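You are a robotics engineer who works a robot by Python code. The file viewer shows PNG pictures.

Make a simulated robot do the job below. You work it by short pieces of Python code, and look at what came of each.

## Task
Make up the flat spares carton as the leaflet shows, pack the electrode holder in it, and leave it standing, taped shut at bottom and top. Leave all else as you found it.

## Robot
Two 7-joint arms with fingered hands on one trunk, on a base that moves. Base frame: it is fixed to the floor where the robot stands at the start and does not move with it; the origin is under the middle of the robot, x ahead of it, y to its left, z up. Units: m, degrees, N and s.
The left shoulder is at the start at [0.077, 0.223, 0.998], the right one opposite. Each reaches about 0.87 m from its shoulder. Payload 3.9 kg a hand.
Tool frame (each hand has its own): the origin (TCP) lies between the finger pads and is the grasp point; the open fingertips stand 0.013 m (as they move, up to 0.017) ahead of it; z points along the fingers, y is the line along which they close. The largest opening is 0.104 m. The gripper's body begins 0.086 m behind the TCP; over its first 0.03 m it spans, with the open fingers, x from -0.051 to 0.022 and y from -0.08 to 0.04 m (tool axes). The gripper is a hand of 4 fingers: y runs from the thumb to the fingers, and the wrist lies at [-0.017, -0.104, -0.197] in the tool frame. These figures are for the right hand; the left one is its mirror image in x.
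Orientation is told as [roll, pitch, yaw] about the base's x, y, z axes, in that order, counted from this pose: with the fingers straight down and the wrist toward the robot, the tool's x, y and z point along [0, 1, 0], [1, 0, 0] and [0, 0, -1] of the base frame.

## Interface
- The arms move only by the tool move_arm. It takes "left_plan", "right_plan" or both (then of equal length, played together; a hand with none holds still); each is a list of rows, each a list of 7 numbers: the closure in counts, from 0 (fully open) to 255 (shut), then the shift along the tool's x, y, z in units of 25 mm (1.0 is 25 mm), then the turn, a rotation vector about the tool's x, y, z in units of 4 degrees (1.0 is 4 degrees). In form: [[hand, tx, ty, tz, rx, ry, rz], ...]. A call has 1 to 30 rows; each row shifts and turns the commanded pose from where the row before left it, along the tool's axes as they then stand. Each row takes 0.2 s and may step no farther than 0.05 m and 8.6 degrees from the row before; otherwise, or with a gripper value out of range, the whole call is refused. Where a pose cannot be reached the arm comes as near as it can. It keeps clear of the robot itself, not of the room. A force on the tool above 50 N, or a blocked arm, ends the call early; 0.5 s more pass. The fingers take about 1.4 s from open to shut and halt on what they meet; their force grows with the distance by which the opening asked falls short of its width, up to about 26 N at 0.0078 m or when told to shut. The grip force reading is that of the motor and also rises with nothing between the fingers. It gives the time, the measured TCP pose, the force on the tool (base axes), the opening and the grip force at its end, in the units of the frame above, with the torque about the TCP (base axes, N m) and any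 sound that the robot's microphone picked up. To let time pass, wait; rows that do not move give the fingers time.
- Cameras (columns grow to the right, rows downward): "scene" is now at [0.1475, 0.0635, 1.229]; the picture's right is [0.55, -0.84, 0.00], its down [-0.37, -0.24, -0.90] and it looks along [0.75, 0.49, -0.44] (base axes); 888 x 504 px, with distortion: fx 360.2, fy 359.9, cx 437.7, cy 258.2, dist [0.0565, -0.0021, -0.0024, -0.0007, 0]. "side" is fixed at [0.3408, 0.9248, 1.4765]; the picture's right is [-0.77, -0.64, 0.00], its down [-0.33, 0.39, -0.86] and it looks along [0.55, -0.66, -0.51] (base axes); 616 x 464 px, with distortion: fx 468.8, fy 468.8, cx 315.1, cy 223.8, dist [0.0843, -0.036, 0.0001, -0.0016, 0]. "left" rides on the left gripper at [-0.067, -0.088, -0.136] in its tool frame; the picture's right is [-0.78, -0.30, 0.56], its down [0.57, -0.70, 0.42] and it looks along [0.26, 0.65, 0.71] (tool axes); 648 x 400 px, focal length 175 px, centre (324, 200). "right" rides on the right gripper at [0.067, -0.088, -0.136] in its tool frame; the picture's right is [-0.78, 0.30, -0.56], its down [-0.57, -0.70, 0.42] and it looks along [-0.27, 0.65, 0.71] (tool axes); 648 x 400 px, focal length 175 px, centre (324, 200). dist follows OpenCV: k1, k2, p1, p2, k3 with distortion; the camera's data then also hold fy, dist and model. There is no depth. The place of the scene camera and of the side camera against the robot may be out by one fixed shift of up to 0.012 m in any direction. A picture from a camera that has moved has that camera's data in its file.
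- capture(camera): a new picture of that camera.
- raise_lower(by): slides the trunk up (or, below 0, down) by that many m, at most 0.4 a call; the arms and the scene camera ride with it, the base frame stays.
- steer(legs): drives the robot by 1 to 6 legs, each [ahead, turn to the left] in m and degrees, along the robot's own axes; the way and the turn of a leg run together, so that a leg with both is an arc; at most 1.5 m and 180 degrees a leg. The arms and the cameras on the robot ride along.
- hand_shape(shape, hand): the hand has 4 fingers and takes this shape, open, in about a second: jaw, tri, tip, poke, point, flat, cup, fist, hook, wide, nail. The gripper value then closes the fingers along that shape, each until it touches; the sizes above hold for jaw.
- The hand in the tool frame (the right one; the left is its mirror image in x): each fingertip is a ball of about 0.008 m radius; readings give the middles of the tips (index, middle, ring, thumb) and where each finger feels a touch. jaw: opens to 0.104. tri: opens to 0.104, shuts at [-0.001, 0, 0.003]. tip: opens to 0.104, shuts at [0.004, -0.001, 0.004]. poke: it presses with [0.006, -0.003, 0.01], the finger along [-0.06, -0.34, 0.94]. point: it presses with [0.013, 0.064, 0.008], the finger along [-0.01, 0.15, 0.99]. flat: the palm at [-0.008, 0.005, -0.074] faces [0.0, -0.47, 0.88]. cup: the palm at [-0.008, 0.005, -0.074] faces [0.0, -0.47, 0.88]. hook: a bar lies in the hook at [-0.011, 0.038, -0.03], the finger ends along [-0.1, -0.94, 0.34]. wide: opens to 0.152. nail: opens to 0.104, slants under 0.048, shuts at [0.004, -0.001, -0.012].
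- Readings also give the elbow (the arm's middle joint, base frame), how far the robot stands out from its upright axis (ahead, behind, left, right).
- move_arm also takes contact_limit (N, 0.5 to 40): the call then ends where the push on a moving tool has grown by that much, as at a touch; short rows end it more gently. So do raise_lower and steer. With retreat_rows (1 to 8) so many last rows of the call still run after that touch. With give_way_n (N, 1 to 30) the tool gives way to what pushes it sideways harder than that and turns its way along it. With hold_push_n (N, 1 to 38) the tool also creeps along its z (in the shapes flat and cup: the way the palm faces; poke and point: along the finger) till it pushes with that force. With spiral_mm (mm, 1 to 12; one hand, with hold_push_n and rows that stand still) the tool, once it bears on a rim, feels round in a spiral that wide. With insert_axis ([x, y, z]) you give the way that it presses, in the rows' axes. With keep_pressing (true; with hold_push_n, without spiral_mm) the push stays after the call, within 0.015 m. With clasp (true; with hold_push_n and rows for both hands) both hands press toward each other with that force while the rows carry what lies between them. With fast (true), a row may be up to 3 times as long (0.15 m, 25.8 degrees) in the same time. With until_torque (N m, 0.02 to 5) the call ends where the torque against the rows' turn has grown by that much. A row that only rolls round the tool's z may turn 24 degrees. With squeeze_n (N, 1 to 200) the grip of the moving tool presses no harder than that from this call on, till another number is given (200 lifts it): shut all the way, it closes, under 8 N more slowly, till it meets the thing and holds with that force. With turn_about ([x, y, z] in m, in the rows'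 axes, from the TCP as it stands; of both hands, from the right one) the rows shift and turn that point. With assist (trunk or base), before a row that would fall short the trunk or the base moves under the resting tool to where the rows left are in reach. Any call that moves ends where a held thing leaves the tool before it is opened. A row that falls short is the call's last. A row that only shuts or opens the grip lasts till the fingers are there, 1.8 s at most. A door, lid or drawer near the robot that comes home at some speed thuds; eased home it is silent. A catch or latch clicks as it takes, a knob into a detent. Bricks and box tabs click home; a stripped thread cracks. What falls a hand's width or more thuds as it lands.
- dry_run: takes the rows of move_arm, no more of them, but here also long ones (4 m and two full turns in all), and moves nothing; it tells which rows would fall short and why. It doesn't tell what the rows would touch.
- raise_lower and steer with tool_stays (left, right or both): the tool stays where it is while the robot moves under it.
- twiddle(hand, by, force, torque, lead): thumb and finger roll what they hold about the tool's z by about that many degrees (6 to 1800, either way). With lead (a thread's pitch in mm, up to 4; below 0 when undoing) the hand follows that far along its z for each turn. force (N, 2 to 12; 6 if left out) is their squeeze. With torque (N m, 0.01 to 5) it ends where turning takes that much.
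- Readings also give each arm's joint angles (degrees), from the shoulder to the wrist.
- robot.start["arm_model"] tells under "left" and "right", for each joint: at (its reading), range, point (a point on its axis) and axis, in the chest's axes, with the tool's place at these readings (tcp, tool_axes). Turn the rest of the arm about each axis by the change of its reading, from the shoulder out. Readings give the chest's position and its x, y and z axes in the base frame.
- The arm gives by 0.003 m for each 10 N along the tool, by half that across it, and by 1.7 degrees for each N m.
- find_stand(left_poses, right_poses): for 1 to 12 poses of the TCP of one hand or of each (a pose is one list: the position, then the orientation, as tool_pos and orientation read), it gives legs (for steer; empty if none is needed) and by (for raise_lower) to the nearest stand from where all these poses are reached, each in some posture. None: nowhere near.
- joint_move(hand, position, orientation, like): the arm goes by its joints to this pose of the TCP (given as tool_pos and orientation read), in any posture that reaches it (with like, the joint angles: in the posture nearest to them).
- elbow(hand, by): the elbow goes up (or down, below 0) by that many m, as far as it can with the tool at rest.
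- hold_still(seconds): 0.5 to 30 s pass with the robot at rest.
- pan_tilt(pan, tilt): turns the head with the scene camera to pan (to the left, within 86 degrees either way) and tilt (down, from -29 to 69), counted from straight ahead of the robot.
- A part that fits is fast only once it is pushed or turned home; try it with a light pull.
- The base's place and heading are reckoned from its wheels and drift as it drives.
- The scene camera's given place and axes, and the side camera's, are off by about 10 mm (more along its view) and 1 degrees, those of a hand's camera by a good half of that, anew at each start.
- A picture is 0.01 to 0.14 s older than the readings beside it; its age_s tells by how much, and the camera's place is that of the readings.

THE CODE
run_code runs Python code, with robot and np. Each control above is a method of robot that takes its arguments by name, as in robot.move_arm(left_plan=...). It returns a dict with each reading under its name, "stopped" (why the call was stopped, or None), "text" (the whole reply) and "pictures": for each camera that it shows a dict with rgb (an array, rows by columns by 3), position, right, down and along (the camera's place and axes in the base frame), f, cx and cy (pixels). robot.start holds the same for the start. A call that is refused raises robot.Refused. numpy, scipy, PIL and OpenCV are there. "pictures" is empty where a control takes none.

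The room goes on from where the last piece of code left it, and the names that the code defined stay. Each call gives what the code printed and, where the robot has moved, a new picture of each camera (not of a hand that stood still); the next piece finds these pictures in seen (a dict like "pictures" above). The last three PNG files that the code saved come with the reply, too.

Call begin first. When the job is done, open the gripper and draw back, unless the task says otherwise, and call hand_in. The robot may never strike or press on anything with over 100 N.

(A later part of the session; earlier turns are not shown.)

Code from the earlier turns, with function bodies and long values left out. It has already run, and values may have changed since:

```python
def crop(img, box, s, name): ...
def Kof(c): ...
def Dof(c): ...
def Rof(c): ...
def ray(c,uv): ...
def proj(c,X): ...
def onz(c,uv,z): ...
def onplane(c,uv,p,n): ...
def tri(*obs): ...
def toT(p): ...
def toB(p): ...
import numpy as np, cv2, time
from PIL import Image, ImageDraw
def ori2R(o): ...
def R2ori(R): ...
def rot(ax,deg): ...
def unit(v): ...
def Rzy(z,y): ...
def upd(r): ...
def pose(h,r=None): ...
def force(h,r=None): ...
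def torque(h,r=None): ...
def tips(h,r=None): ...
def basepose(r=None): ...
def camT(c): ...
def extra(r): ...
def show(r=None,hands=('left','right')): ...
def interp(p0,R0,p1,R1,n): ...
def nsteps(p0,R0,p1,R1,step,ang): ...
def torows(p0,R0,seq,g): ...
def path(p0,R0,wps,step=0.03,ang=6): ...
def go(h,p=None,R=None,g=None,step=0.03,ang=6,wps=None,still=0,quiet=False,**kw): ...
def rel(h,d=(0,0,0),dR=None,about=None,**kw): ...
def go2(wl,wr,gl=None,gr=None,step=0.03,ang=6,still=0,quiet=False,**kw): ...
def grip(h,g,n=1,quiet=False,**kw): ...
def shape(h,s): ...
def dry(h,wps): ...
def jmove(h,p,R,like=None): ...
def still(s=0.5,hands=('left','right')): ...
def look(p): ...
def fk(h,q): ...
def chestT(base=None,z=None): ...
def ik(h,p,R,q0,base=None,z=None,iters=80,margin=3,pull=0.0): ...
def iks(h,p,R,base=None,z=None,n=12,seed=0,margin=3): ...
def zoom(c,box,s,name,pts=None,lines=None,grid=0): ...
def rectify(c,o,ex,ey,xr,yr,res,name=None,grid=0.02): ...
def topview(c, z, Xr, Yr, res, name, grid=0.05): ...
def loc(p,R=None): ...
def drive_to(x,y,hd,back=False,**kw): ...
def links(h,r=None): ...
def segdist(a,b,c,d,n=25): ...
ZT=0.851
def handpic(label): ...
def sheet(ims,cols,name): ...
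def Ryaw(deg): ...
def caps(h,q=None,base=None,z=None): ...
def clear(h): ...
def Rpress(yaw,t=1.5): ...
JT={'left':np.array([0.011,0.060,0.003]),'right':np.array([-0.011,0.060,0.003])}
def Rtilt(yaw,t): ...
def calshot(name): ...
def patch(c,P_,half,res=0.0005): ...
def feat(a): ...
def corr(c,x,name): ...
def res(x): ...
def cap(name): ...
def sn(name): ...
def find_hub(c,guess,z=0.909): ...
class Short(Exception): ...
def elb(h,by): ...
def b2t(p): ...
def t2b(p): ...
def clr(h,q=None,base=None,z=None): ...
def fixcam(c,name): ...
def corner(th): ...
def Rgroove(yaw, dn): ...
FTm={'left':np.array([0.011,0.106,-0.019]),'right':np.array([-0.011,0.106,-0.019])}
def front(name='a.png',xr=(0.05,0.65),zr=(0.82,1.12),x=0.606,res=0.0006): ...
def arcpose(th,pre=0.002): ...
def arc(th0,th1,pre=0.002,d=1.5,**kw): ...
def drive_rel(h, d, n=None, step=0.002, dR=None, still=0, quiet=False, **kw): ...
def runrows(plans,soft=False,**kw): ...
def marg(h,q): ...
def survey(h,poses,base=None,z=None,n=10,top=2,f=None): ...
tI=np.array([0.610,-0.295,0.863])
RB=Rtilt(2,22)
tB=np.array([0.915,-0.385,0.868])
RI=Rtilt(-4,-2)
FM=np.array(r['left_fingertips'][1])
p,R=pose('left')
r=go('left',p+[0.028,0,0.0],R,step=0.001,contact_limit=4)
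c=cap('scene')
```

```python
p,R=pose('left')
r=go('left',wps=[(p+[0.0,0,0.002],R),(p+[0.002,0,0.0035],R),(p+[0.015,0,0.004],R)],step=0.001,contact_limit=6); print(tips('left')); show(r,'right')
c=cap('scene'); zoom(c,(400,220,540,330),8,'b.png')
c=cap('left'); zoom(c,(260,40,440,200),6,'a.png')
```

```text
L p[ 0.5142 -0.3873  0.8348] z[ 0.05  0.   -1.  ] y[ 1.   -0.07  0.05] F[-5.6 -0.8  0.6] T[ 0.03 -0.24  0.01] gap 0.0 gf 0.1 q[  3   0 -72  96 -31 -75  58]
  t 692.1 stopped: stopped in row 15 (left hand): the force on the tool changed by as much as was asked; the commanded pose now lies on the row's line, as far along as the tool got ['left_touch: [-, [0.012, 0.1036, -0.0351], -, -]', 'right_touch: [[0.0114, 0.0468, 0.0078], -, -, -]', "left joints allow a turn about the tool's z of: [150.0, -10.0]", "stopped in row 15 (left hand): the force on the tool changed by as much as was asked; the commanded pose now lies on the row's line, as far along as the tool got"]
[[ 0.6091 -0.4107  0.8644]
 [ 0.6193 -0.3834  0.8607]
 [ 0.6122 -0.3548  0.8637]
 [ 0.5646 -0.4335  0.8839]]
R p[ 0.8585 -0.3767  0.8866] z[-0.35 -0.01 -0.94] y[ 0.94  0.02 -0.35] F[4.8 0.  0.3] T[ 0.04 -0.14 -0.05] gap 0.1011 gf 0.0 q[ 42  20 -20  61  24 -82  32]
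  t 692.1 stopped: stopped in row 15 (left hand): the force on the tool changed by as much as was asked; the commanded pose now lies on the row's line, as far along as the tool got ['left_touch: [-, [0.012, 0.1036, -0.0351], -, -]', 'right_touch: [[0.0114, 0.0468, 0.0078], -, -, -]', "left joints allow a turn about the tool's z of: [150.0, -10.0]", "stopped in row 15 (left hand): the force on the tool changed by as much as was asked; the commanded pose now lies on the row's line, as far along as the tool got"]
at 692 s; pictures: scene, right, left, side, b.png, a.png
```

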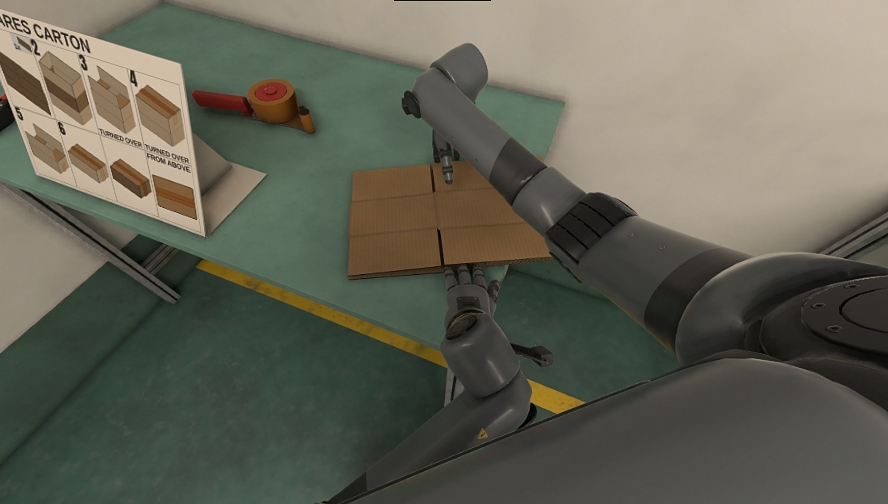

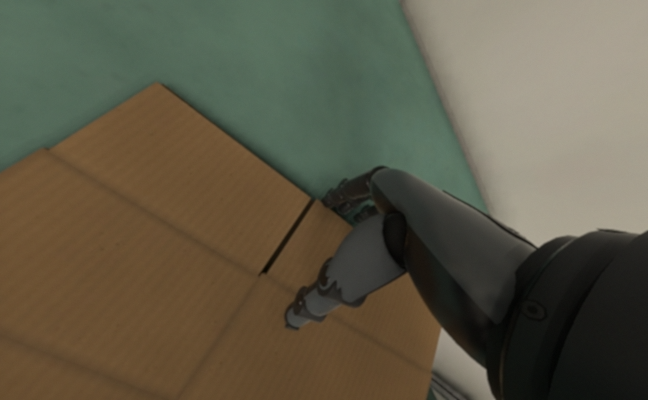

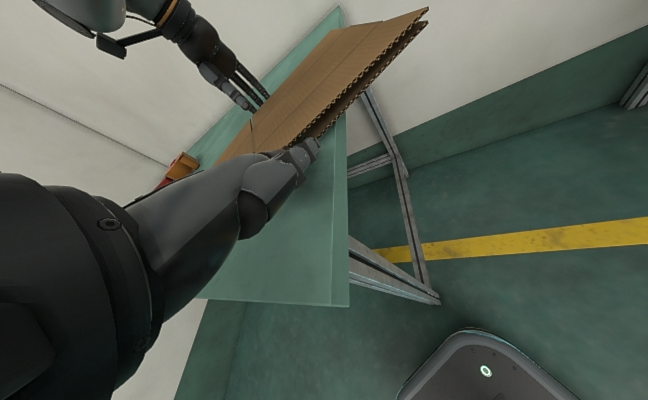

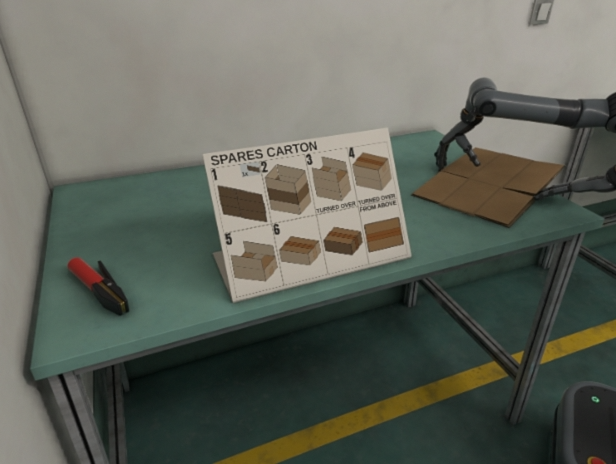

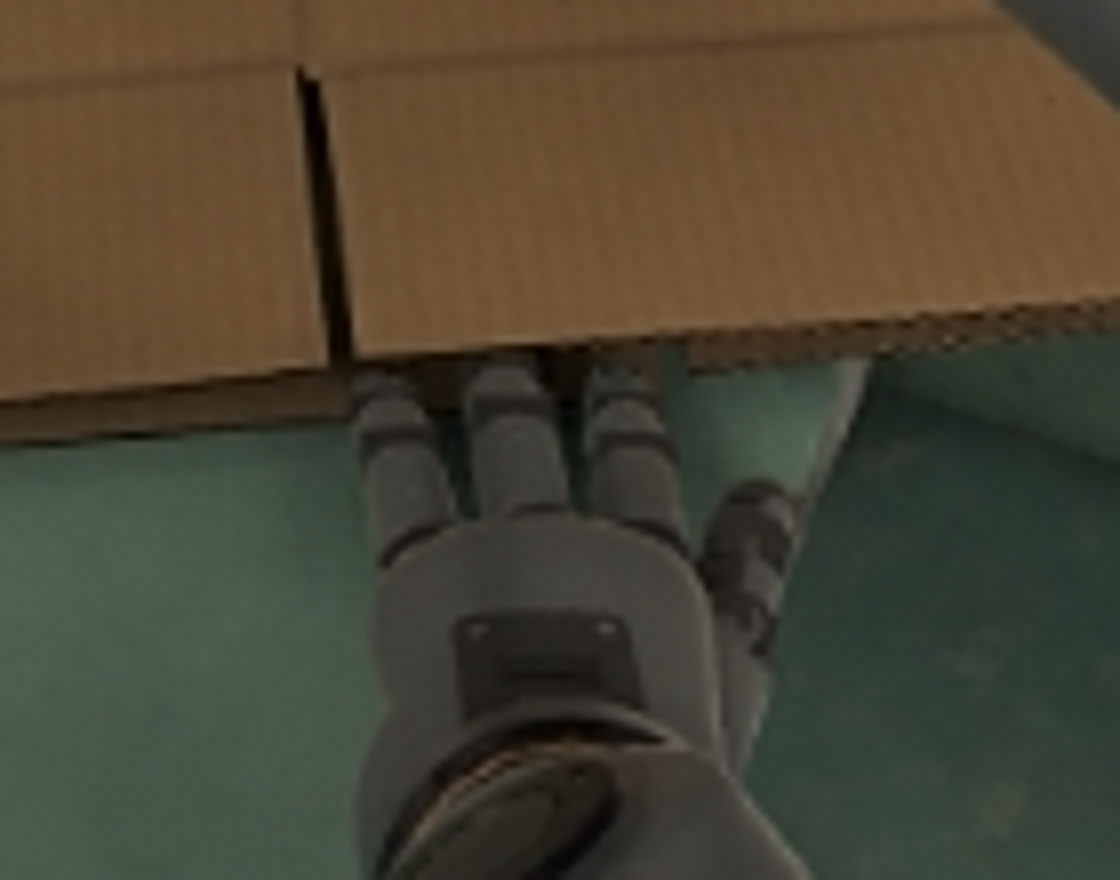

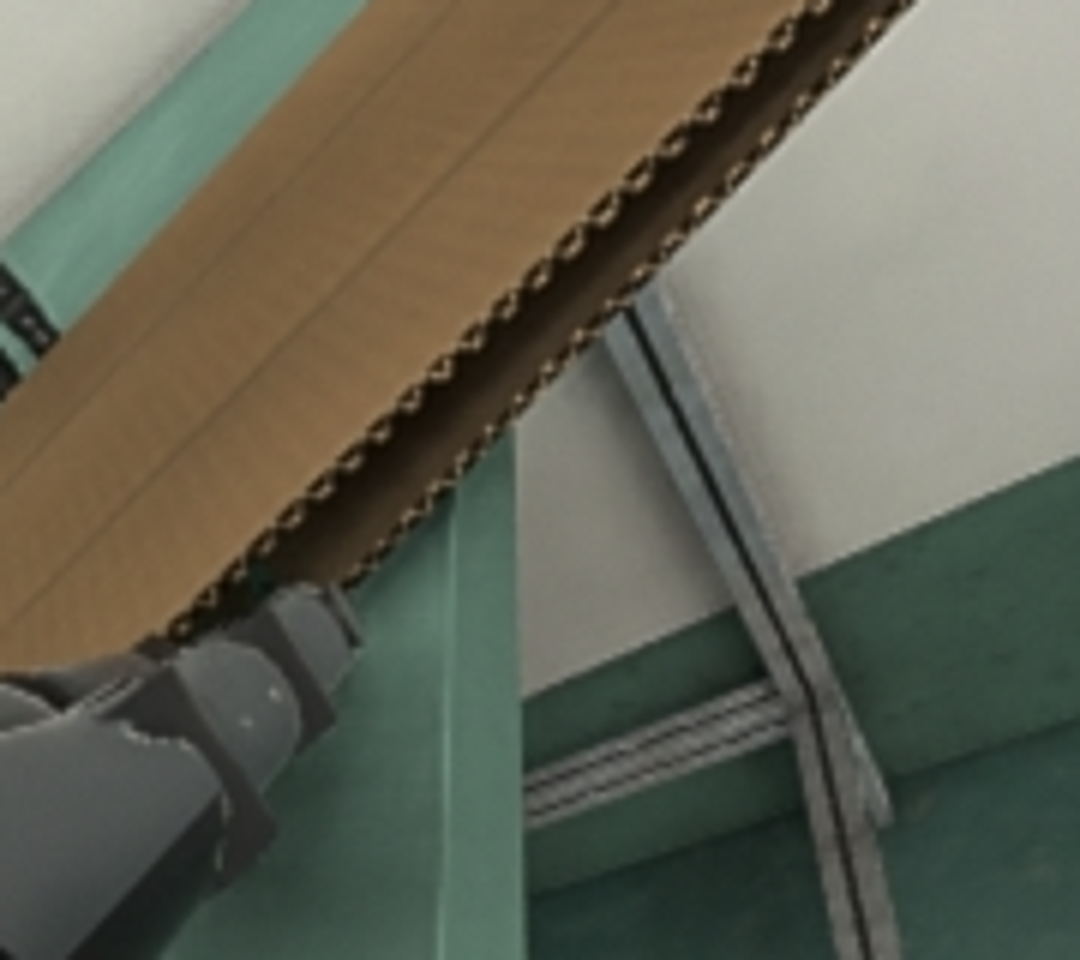

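```python
FM=np.array(r['left_fingertips'][1]); t0=tips('left')[1]
def RIt(t,yaw=-6,roll=3): return rot(rot('z',yaw)@[1,0,0],-roll)@Rtilt(yaw,t)
w=[(t0+np.array([0.002*k,0,0.0005])-RIt(-2-5*k,-4-0.5*k,0.75*k)@FM,RIt(-2-5*k,-4-0.5*k,0.75*k)) for k in range(1,5)]
print(dry('left',w))
r=go('left',wps=w,step=0.004,ang=1.5,contact_limit=6); print(tips('left')); clear('left')
if not r['stopped']:
    r=rel('left',[0.03,0.0,0],step=0.002,contact_limit=6); print(tips('left')); show(r,'right')
c=cap('scene'); zoom(c,(380,180,560,330),7,'b.png')
```

```text
every row is in reach
left fingertips at the last pose, as now bent (base frame): [[0.616, -0.41, 0.864], [0.629, -0.384, 0.861], [0.622, -0.355, 0.859], [0.567, -0.43, 0.871]]
L p[ 0.5387 -0.3881  0.8041] z[ 0.36 -0.09 -0.93] y[ 0.93 -0.07  0.37] F[-1.7  0.1  1.4] T[ 0.06 -0.23  0.  ] gap 0.0 gf 0.0 q[  3   8 -75  87 -53 -54  82]
  t 695.6 stopped: None ['left_touch: [-, [0.0114, 0.1039, -0.0128], [0.0389, 0.0954, -0.0191], -]', 'right_touch: [[0.0117, 0.0437, 0.0056], -, -, -]', "left joints allow a turn about the tool's z of: [140.0, -30.0]"]
[[ 0.6186 -0.4092  0.8641]
 [ 0.6305 -0.3824  0.8614]
 [ 0.6238 -0.3537  0.8594]
 [ 0.5694 -0.4297  0.8704]]
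  leaflet/wall/table ('palm', 0.468, 0.627, 'palm', 0.005) elbow [ 0.1774 -0.0628  0.9794]
L p[ 0.567  -0.3875  0.8065] z[ 0.36 -0.09 -0.93] y[ 0.93 -0.07  0.37] F[-3.9  0.   1.1] T[ 0.03 -0.43  0.03] gap 0.0 gf 0.0 q[  6   5 -73  84 -50 -52  81]
  t 699.1 stopped: None ['left_touch: [-, [0.0111, 0.0777, -0.0604], [0.0389, 0.0948, -0.0171], -]', 'right_touch: [[0.0115, 0.0444, -0.0039], -, -, -]', "left joints allow a turn about the tool's z of: [140.0, -20.0]"]
[[ 0.6465 -0.4088  0.8669]
 [ 0.6575 -0.3829  0.8613]
 [ 0.6523 -0.354   0.8614]
 [ 0.5973 -0.4292  0.873 ]]
R p[ 0.8577 -0.3747  0.8871] z[-0.35 -0.01 -0.94] y[ 0.94  0.03 -0.35] F[5.3 0.4 0.2] T[ 0.03 -0.12 -0.06] gap 0.1014 gf 0.1 q[ 42  20 -20  61  24 -82  32]
  t 699.1 stopped: None ['left_touch: [-, [0.0111, 0.0777, -0.0604], [0.0389, 0.0948, -0.0171], -]', 'right_touch: [[0.0115, 0.0444, -0.0039], -, -, -]', "left joints allow a turn about the tool's z of: [140.0, -20.0]"]
at 699 s; pictures: scene, left, side, b.png
```

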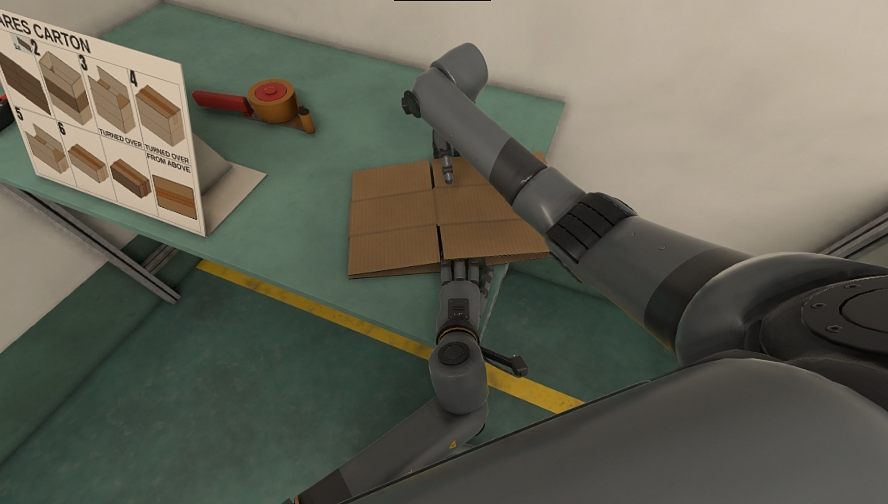

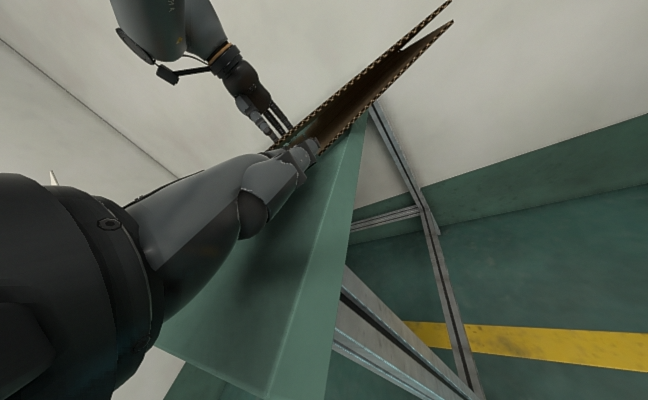

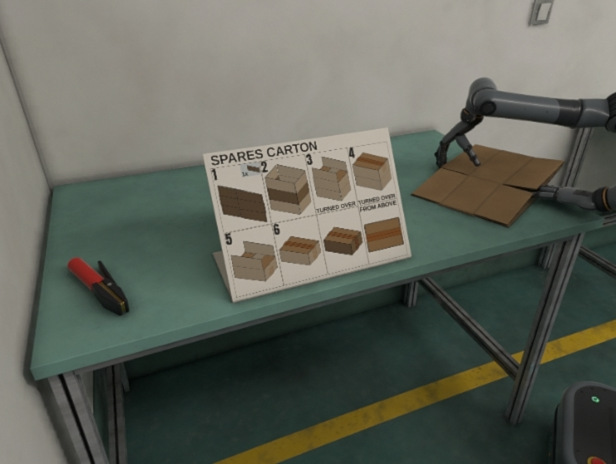

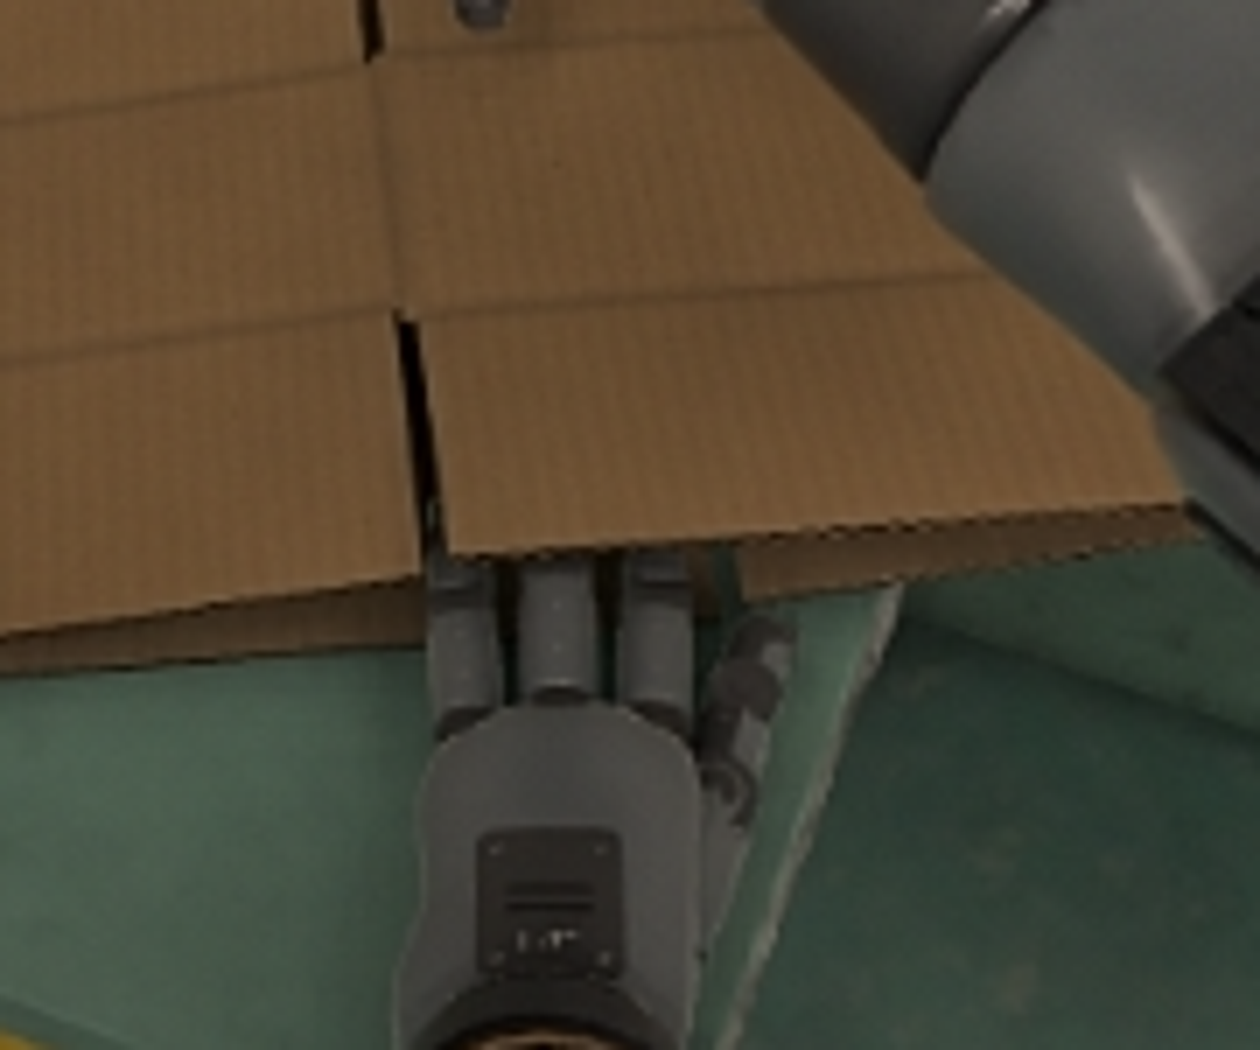

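```python
r=robot.hold_still(seconds=0.5)
print(r['text'])
import inspect
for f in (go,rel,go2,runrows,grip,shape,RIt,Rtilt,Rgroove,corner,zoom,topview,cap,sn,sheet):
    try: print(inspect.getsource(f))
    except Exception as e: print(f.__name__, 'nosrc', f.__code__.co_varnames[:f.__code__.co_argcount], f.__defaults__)
```

```text
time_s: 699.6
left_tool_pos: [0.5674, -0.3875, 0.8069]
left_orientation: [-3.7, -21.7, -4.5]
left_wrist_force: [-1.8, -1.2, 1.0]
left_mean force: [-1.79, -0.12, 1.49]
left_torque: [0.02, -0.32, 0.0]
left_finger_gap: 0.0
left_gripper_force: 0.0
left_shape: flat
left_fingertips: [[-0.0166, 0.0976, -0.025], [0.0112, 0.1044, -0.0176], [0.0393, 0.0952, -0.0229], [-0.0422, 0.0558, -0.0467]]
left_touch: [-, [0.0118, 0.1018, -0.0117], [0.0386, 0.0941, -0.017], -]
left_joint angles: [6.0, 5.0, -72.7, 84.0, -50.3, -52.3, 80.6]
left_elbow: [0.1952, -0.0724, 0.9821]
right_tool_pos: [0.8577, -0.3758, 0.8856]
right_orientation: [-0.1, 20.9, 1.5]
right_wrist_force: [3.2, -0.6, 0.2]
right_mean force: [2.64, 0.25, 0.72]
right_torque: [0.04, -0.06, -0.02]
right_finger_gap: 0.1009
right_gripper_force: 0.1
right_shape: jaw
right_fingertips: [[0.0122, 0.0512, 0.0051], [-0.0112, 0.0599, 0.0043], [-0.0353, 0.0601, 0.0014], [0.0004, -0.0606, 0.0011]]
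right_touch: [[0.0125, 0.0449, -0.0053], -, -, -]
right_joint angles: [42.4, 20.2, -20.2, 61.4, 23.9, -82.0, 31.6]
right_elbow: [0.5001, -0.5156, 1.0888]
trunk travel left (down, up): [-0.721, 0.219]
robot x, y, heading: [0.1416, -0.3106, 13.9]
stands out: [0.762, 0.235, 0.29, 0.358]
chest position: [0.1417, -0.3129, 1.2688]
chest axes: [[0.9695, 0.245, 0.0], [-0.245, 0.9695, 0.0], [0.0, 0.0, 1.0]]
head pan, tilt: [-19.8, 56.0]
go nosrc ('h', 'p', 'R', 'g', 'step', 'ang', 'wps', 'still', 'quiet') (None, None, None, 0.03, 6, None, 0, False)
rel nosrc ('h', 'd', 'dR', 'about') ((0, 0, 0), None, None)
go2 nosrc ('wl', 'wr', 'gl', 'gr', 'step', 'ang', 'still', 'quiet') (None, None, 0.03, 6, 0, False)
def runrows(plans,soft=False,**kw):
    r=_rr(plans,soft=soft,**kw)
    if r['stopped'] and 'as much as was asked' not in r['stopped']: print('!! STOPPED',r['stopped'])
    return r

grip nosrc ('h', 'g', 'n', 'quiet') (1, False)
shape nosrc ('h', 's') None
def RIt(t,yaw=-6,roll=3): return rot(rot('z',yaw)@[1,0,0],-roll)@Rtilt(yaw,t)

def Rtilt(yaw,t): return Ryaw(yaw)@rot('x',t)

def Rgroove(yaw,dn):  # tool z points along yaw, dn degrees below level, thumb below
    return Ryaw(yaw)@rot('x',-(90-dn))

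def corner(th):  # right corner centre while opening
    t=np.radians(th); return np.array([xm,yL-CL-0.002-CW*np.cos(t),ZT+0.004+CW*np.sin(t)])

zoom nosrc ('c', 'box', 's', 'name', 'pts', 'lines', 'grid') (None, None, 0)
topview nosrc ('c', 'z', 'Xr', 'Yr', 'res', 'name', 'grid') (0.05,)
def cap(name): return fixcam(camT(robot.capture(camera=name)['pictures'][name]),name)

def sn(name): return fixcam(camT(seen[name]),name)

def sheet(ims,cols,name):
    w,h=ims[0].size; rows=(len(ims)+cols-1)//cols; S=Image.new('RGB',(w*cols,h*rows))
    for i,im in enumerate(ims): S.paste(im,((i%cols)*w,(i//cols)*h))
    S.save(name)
at 700 s; pictures: scene, side
```

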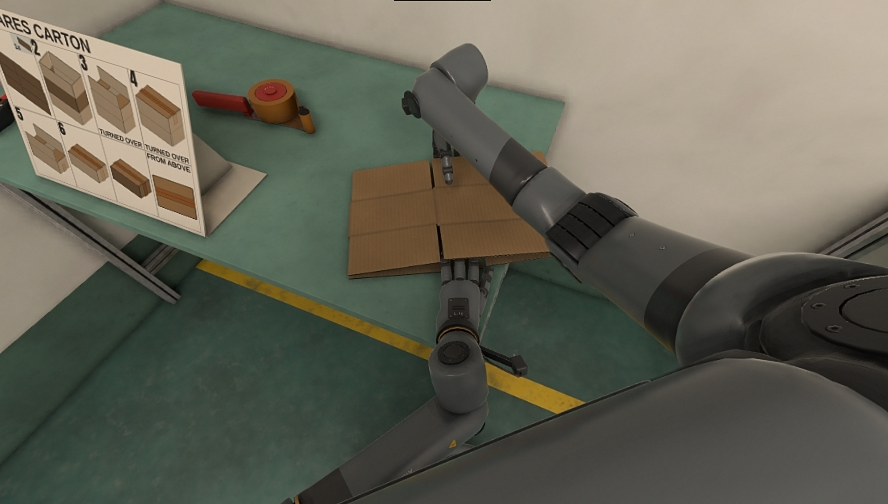

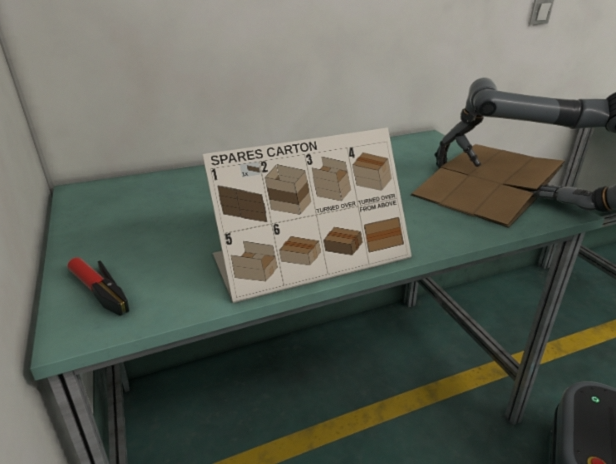

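```python
cs=cap('scene'); cd=cap('side'); cl=cap('left'); cr=cap('right')
zoom(cs,(330,130,600,400),4,'a.png')
zoom(cd,(400,100,616,260),5,'b.png')
Image.fromarray(np.vstack([cl['rgb'],cr['rgb']])).resize((972,1200)).save('c.png')
print(tips('left'),tips('right'))
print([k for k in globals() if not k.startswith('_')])
```

```text
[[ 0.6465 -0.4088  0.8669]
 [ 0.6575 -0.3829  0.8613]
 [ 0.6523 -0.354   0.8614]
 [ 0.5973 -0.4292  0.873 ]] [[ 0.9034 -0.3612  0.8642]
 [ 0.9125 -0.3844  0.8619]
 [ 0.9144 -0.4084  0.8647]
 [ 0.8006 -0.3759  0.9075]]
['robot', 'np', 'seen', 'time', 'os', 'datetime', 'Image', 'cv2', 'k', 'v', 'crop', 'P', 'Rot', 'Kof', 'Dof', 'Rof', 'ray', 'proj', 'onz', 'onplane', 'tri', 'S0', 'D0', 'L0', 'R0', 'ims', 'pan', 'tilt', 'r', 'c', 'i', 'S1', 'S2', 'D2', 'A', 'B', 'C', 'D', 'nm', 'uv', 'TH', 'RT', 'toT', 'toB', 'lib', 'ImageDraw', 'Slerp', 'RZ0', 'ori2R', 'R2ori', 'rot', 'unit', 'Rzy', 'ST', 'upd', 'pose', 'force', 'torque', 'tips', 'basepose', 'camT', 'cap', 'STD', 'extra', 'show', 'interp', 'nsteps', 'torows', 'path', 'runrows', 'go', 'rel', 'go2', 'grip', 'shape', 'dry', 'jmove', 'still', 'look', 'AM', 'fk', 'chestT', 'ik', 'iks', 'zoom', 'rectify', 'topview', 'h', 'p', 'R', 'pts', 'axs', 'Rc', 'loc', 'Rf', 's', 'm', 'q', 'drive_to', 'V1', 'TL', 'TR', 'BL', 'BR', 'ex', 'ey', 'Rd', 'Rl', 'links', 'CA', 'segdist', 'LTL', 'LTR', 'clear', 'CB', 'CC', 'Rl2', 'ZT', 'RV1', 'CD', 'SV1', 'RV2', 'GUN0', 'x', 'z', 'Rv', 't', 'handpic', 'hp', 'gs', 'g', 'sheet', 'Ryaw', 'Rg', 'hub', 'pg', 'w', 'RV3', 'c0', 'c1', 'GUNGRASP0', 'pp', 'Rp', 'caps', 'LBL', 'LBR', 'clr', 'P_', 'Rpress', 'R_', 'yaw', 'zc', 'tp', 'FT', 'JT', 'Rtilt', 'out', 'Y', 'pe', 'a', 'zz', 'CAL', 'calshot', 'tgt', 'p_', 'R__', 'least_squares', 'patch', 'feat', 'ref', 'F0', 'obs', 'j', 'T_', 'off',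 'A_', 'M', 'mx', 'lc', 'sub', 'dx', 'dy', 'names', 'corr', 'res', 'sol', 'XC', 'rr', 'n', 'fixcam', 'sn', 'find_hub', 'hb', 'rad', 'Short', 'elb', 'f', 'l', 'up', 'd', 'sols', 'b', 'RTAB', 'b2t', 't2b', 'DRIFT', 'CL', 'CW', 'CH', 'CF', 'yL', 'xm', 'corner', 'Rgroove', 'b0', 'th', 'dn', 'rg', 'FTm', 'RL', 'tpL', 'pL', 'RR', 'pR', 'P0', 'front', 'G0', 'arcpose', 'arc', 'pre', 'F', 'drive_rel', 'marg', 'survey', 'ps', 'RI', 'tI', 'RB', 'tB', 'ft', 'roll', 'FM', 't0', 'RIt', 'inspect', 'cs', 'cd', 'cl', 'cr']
at 700 s; pictures: a.png, b.png, c.png
```

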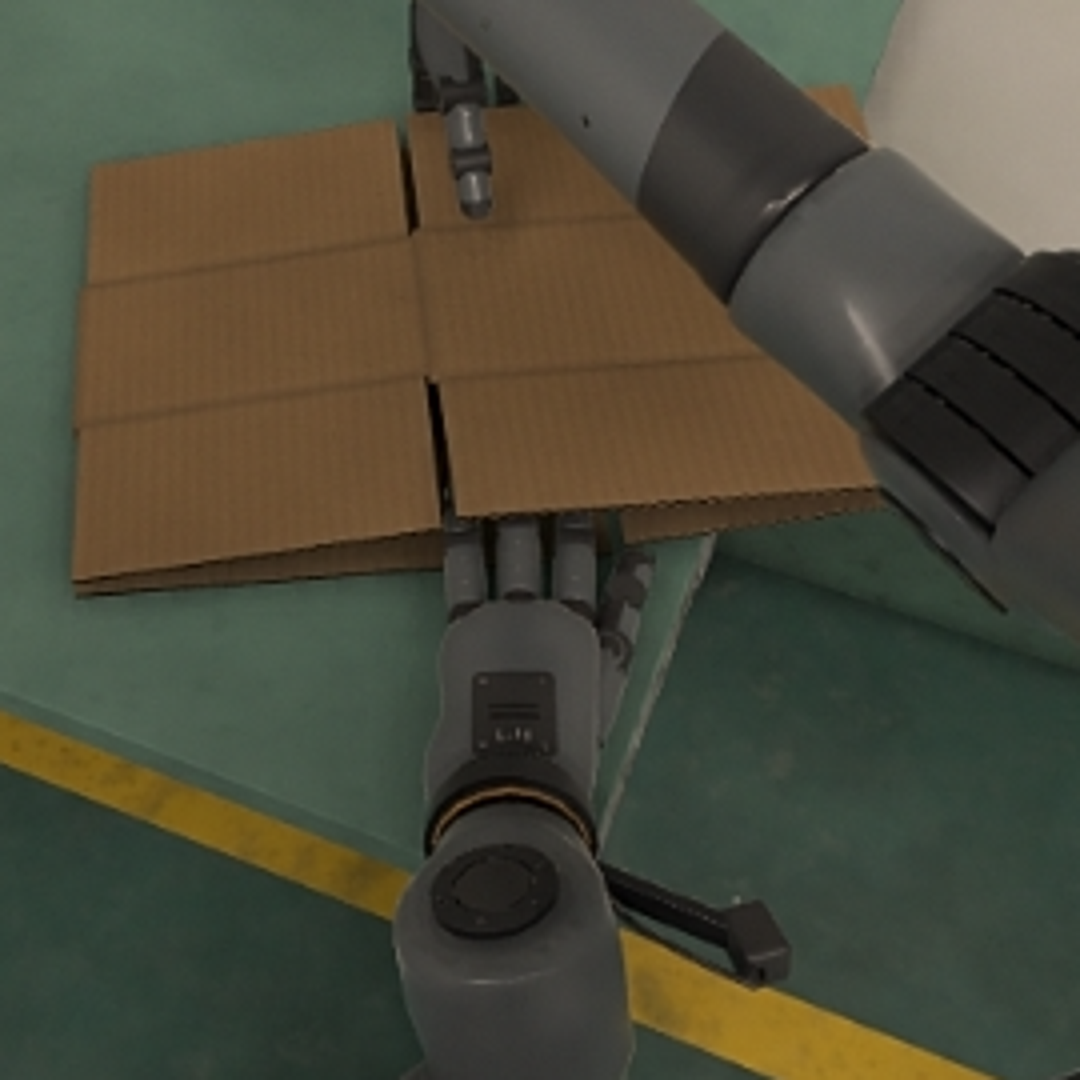

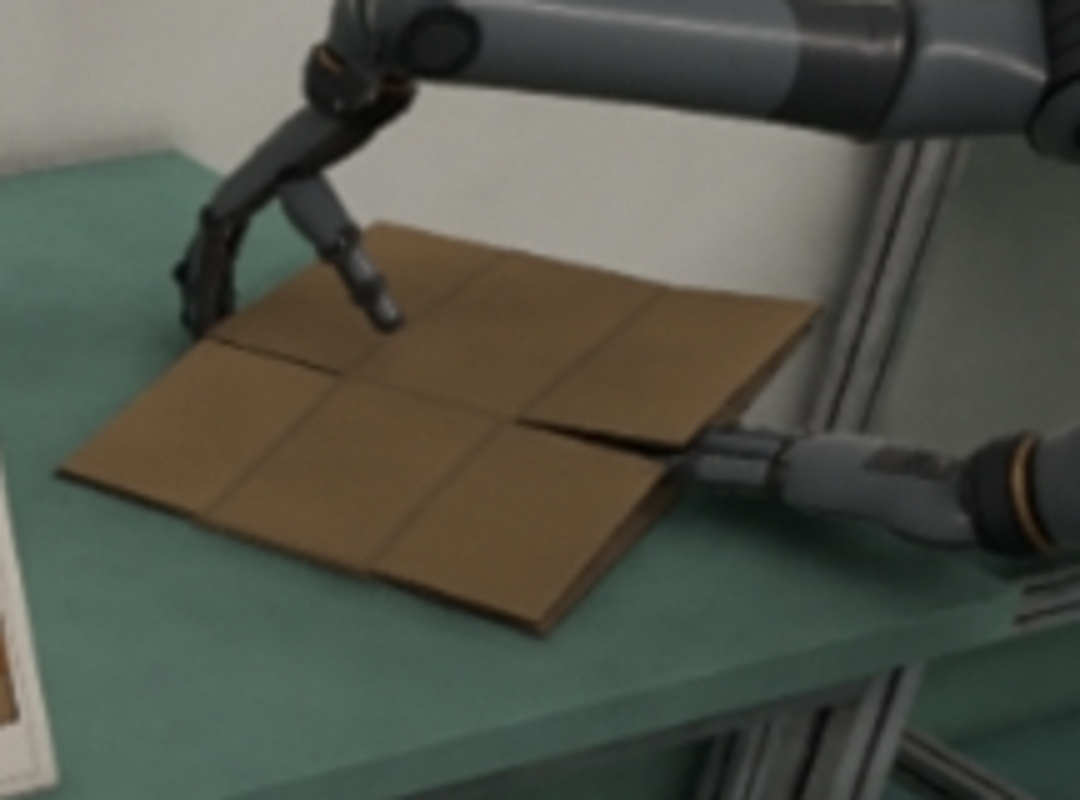

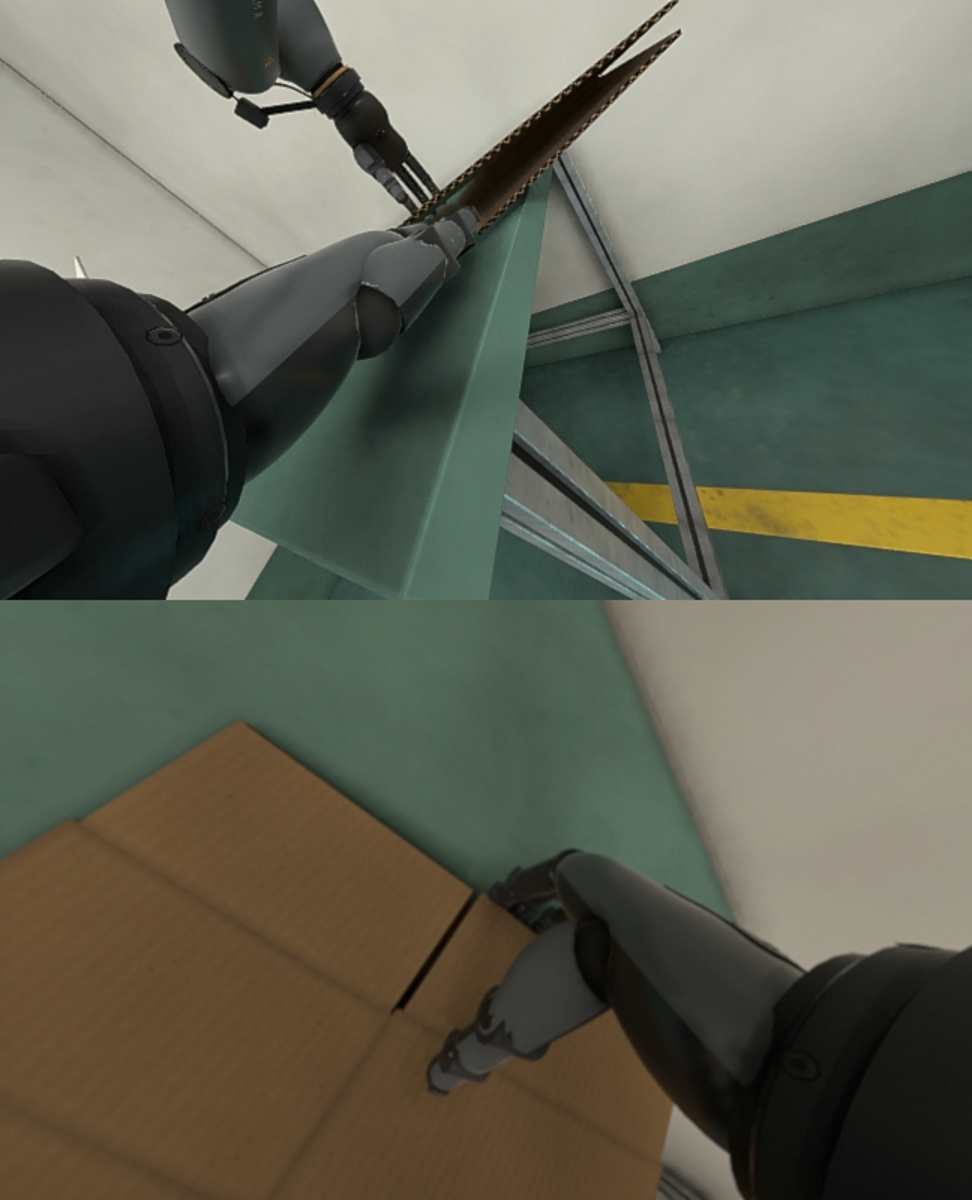

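```python
yB=-0.425
def wallpt(th,rho=0.16,off=0.012,x=0.765):
    t=np.radians(th); return np.array([x,yB-rho*np.cos(t)-off*np.sin(t),ZT+0.002+rho*np.sin(t)-off*np.cos(t)])
for yaw in (45,60,75,90):
  for t in (15,0,-15):
    R=Rtilt(yaw,t)
    ps=[(wallpt(th)-R@FTm['right'],R) for th in (0,20,45,70,90,115)]
    print(yaw,t,survey('right',ps,n=8))
```

```text
45 15 [(19, [-8, 46, 6, 102, 57, -76, -30], [15, 48, -11, 124, 54, -95, 9], 0.414, 0.073), (3, [-2, 27, 18, 100, 42, -89, -40], [15, 24, -3, 122, 37, -110, -5], 0.414, 0.073)]
45 0 [(16, [-5, 19, 27, 99, 50, -81, -54], [4, 15, 3, 127, 32, -95, -16], 0.433, 0.079), (15, [-4, 18, 28, 99, 48, -82, -55], [4, 12, 4, 127, 30, -97, -18], 0.433, 0.079)]
45 -15 [(19, [-10, 75, -38, 81, -3, 27, 58], [16, 94, -54, 125, 7, -11, 69], 0.449, 0.083), (16, [-2, 12, 38, 92, 59, -78, -71], [-3, -2, 11, 128, 32, -84, -36], 0.449, 0.083)]
60 15 [(20, [-1, 49, 4, 92, 66, -79, -48], [18, 50, -9, 118, 63, -94, -10], 0.419, 0.075), (3, [3, 34, 16, 91, 51, -91, -56], [18, 29, 0, 116, 47, -109, -20], 0.419, 0.075)]
60 0 [(32, [10, 81, -52, 70, -30, 41, 80], [33, 91, -52, 103, -67, 37, 140], 0.44, 0.081), (23, [-5, 48, 8, 87, 80, -69, -62], [5, 53, -4, 121, 68, -73, -16], 0.44, 0.081)]
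60 -15 [(40, [3, 68, -39, 58, -22, 51, 63], [16, 88, -47, 104, -37, 21, 104], 0.457, 0.087), (24, [-4, 46, 10, 75, 98, -66, -80], [-5, 54, -3, 120, 76, -53, -27], 0.457, 0.087)]
75 15 [(17, [8, 52, 0, 81, 71, -83, -67], [23, 50, -10, 109, 70, -96, -28], 0.421, 0.074), (5, [10, 41, 11, 80, 59, -92, -71], [23, 34, -1, 108, 57, -108, -34], 0.421, 0.074)]
75 0 [(48, [19, 71, -49, 50, -41, 62, 70], [34, 83, -49, 90, -59, 51, 117], 0.442, 0.079), (29, [8, 50, 4, 70, 85, -80, -81], [13, 51, -4, 109, 79, -81, -36], 0.442, 0.079)]
75 -15 [(31, [15, 47, 7, 49, 96, -83, -98], [6, 49, 0, 106, 89, -70, -49], 0.46, 0.084), (23, [22, 56, -43, 25, -35, 77, 55], [18, 76, -38, 87, -45, 46, 97], 0.46, 0.084)]
90 15 [(13, [19, 52, -6, 68, 74, -87, -85], [30, 49, -12, 99, 74, -99, -46], 0.419, 0.07), (6, [19, 46, 1, 67, 66, -92, -87], [29, 40, -5, 98, 66, -106, -49], 0.419, 0.07)]
90 0 [(19, [27, 49, -4, 45, 84, -89, -101], [23, 48, -5, 95, 84, -91, -55], 0.44, 0.073), (15, [36, 56, -50, 17, -54, 83, 53], [38, 72, -45, 75, -62, 68, 101], 0.44, 0.073)]
90 -15 []
at 700 s; pictures: none, as the robot has not moved
```

```python
p,R=pose('left')
r=go('left',p+[0.015,0.025,0.001],R,step=0.005,contact_limit=8)
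print(tips('left'),force('left'),force('right'))
cs=cap('scene'); zoom(cs,(330,130,600,400),4,'a.png')
```

```text
L p[ 0.5821 -0.3649  0.8065] z[ 0.37 -0.09 -0.93] y[ 0.92 -0.07  0.37] F[-3.5 -0.7  2.7] T[ 0.15 -0.41  0.01] gap 0.0959 gf 0.1 q[  8   8 -71  86 -48 -50  80]
  t 701.3 stopped: None ['left_touch: [[-0.015, 0.0652, -0.0658], [0.0117, 0.1024, -0.0101], [0.0387, 0.0932, -0.0161], -]', 'right_touch: [[0.0135, 0.042, -0.0095], -, -, -]', "left joints allow a turn about the tool's z of: [150.0, -30.0]"]
[[ 0.6577 -0.3859  0.8646]
 [ 0.6745 -0.3608  0.8612]
 [ 0.6666 -0.3313  0.8608]
 [ 0.6123 -0.4067  0.873 ]] [-3.5 -0.7  2.7] [ 0.2 -0.1  1. ]
at 701 s; pictures: scene, left, side, a.png
```

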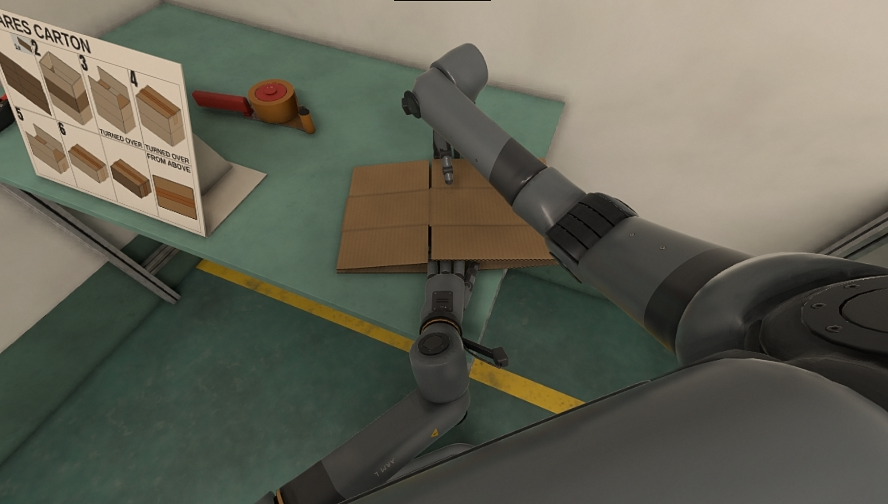

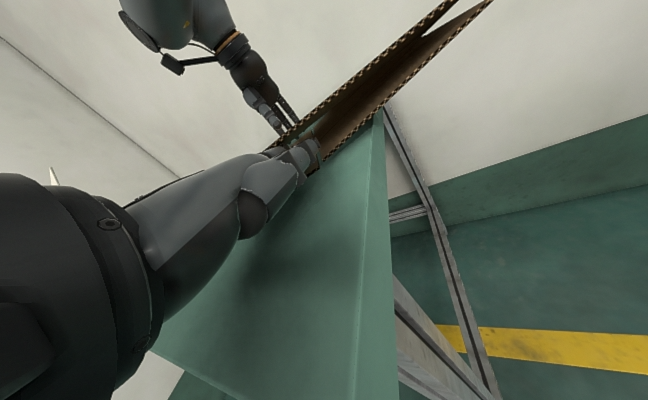

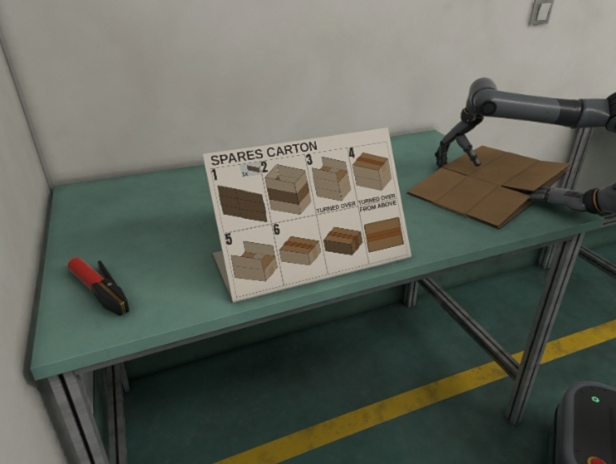

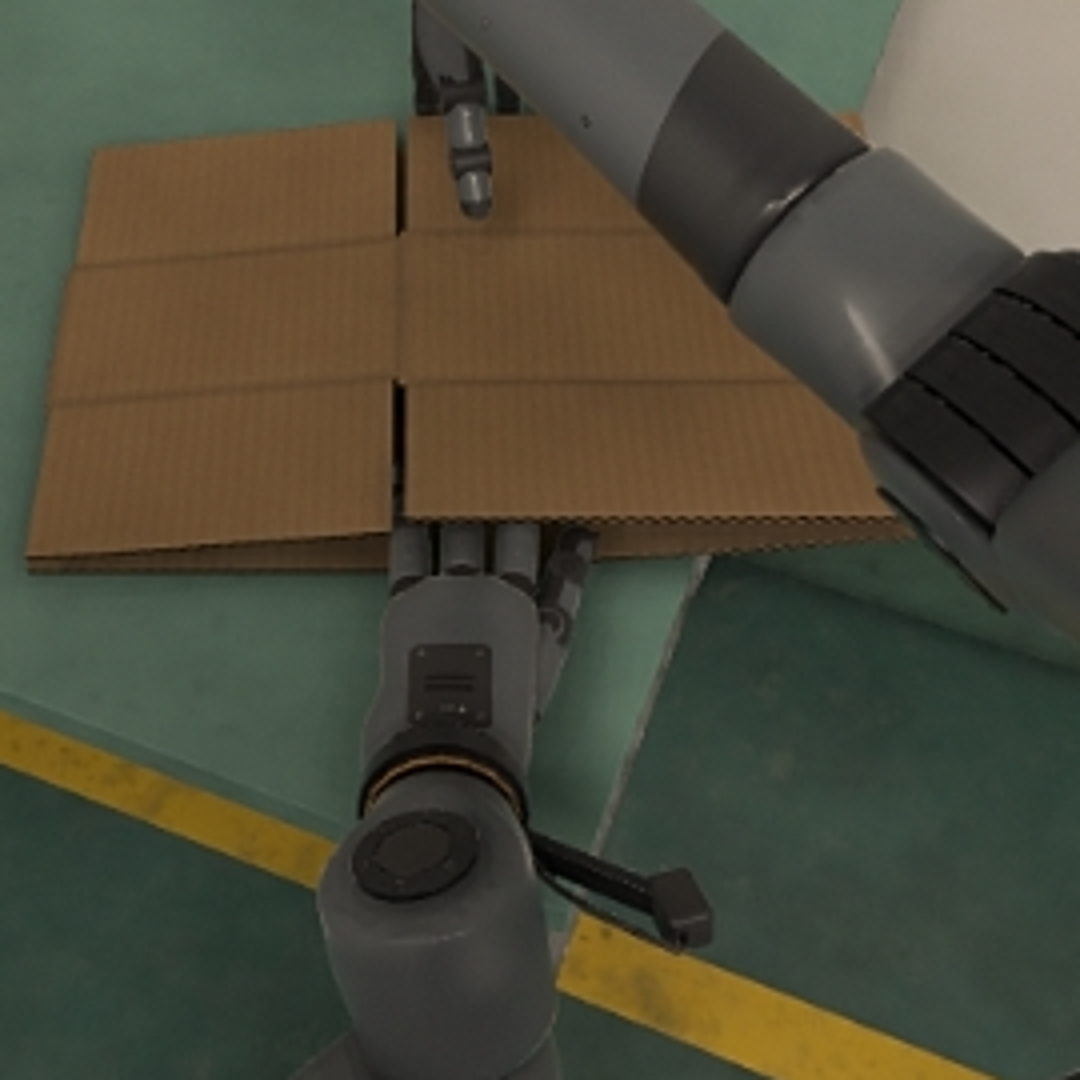

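```python
p,R=pose('left')
tipL=p+R@FM
r=rel('left',(0,0,-0.002),rot(R[:,0],2),about=tipL,step=0.002,still=2)
print(tips('left'),force('left'))
r=rel('right',(0.012,0,0.01),step=0.01)
r=rel('right',(0,-0.02,0.10),step=0.03)
cs=cap('scene'); topview(cs,0.856,(0.55,0.98),(-0.68,-0.1),0.0005,'a.png')
```

```text
L p[ 0.5815 -0.362   0.8073] z[ 0.33 -0.09 -0.94] y[ 0.94 -0.08  0.34] F[ 0.1 -0.6  1.3] T[ 0.05 -0.21  0.06] gap 0.0959 gf 0.1 q[  8   8 -70  87 -44 -52  76]
  t 702.6 stopped: None ['left_mean force: [-0.06, 0.4, 0.55]', 'left_touch: [[-0.0139, 0.0615, -0.0688], [0.0118, 0.1037, -0.0146], [0.0391, 0.0956, -0.0178], -]', 'right_mean force: [-0.28, 0.02, 0.26]', "left joints allow a turn about the tool's z of: [150.0, -30.0]"]
[[ 0.6592 -0.3833  0.8624]
 [ 0.6752 -0.3583  0.8613]
 [ 0.6691 -0.3289  0.8604]
 [ 0.6141 -0.4041  0.8724]] [ 0.1 -0.6  1.3]
R p[ 0.8687 -0.3748  0.8956] z[-0.36 -0.01 -0.93] y[ 0.93  0.03 -0.36] F[-0.2 -0.1 -0.2] T[0.   0.02 0.01] gap 0.1009 gf 0.1 q[ 46  20 -20  58  25 -82  30]
  t 703.4 stopped: None ['left_touch: [-, [0.0118, 0.1045, -0.0141], [0.039, 0.0953, -0.0183], -]', "right joints allow a turn about the tool's z of: [50.0, -50.0]"]
R p[ 0.867  -0.3969  0.9955] z[-0.35 -0.01 -0.93] y[ 0.93  0.03 -0.36] F[-0.2  0.1  0.8] T[ 0.   -0.01 -0.01] gap 0.1009 gf 0.1 q[ 48  24 -15  69  27 -95  29]
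  t 704.5 stopped: None ['left_touch: [-, [0.0126, 0.1044, -0.0144], [0.0392, 0.0954, -0.0177], -]', "right joints allow a turn about the tool's z of: [60.0, -60.0]"]
at 705 s; pictures: scene, right, side, a.png
```

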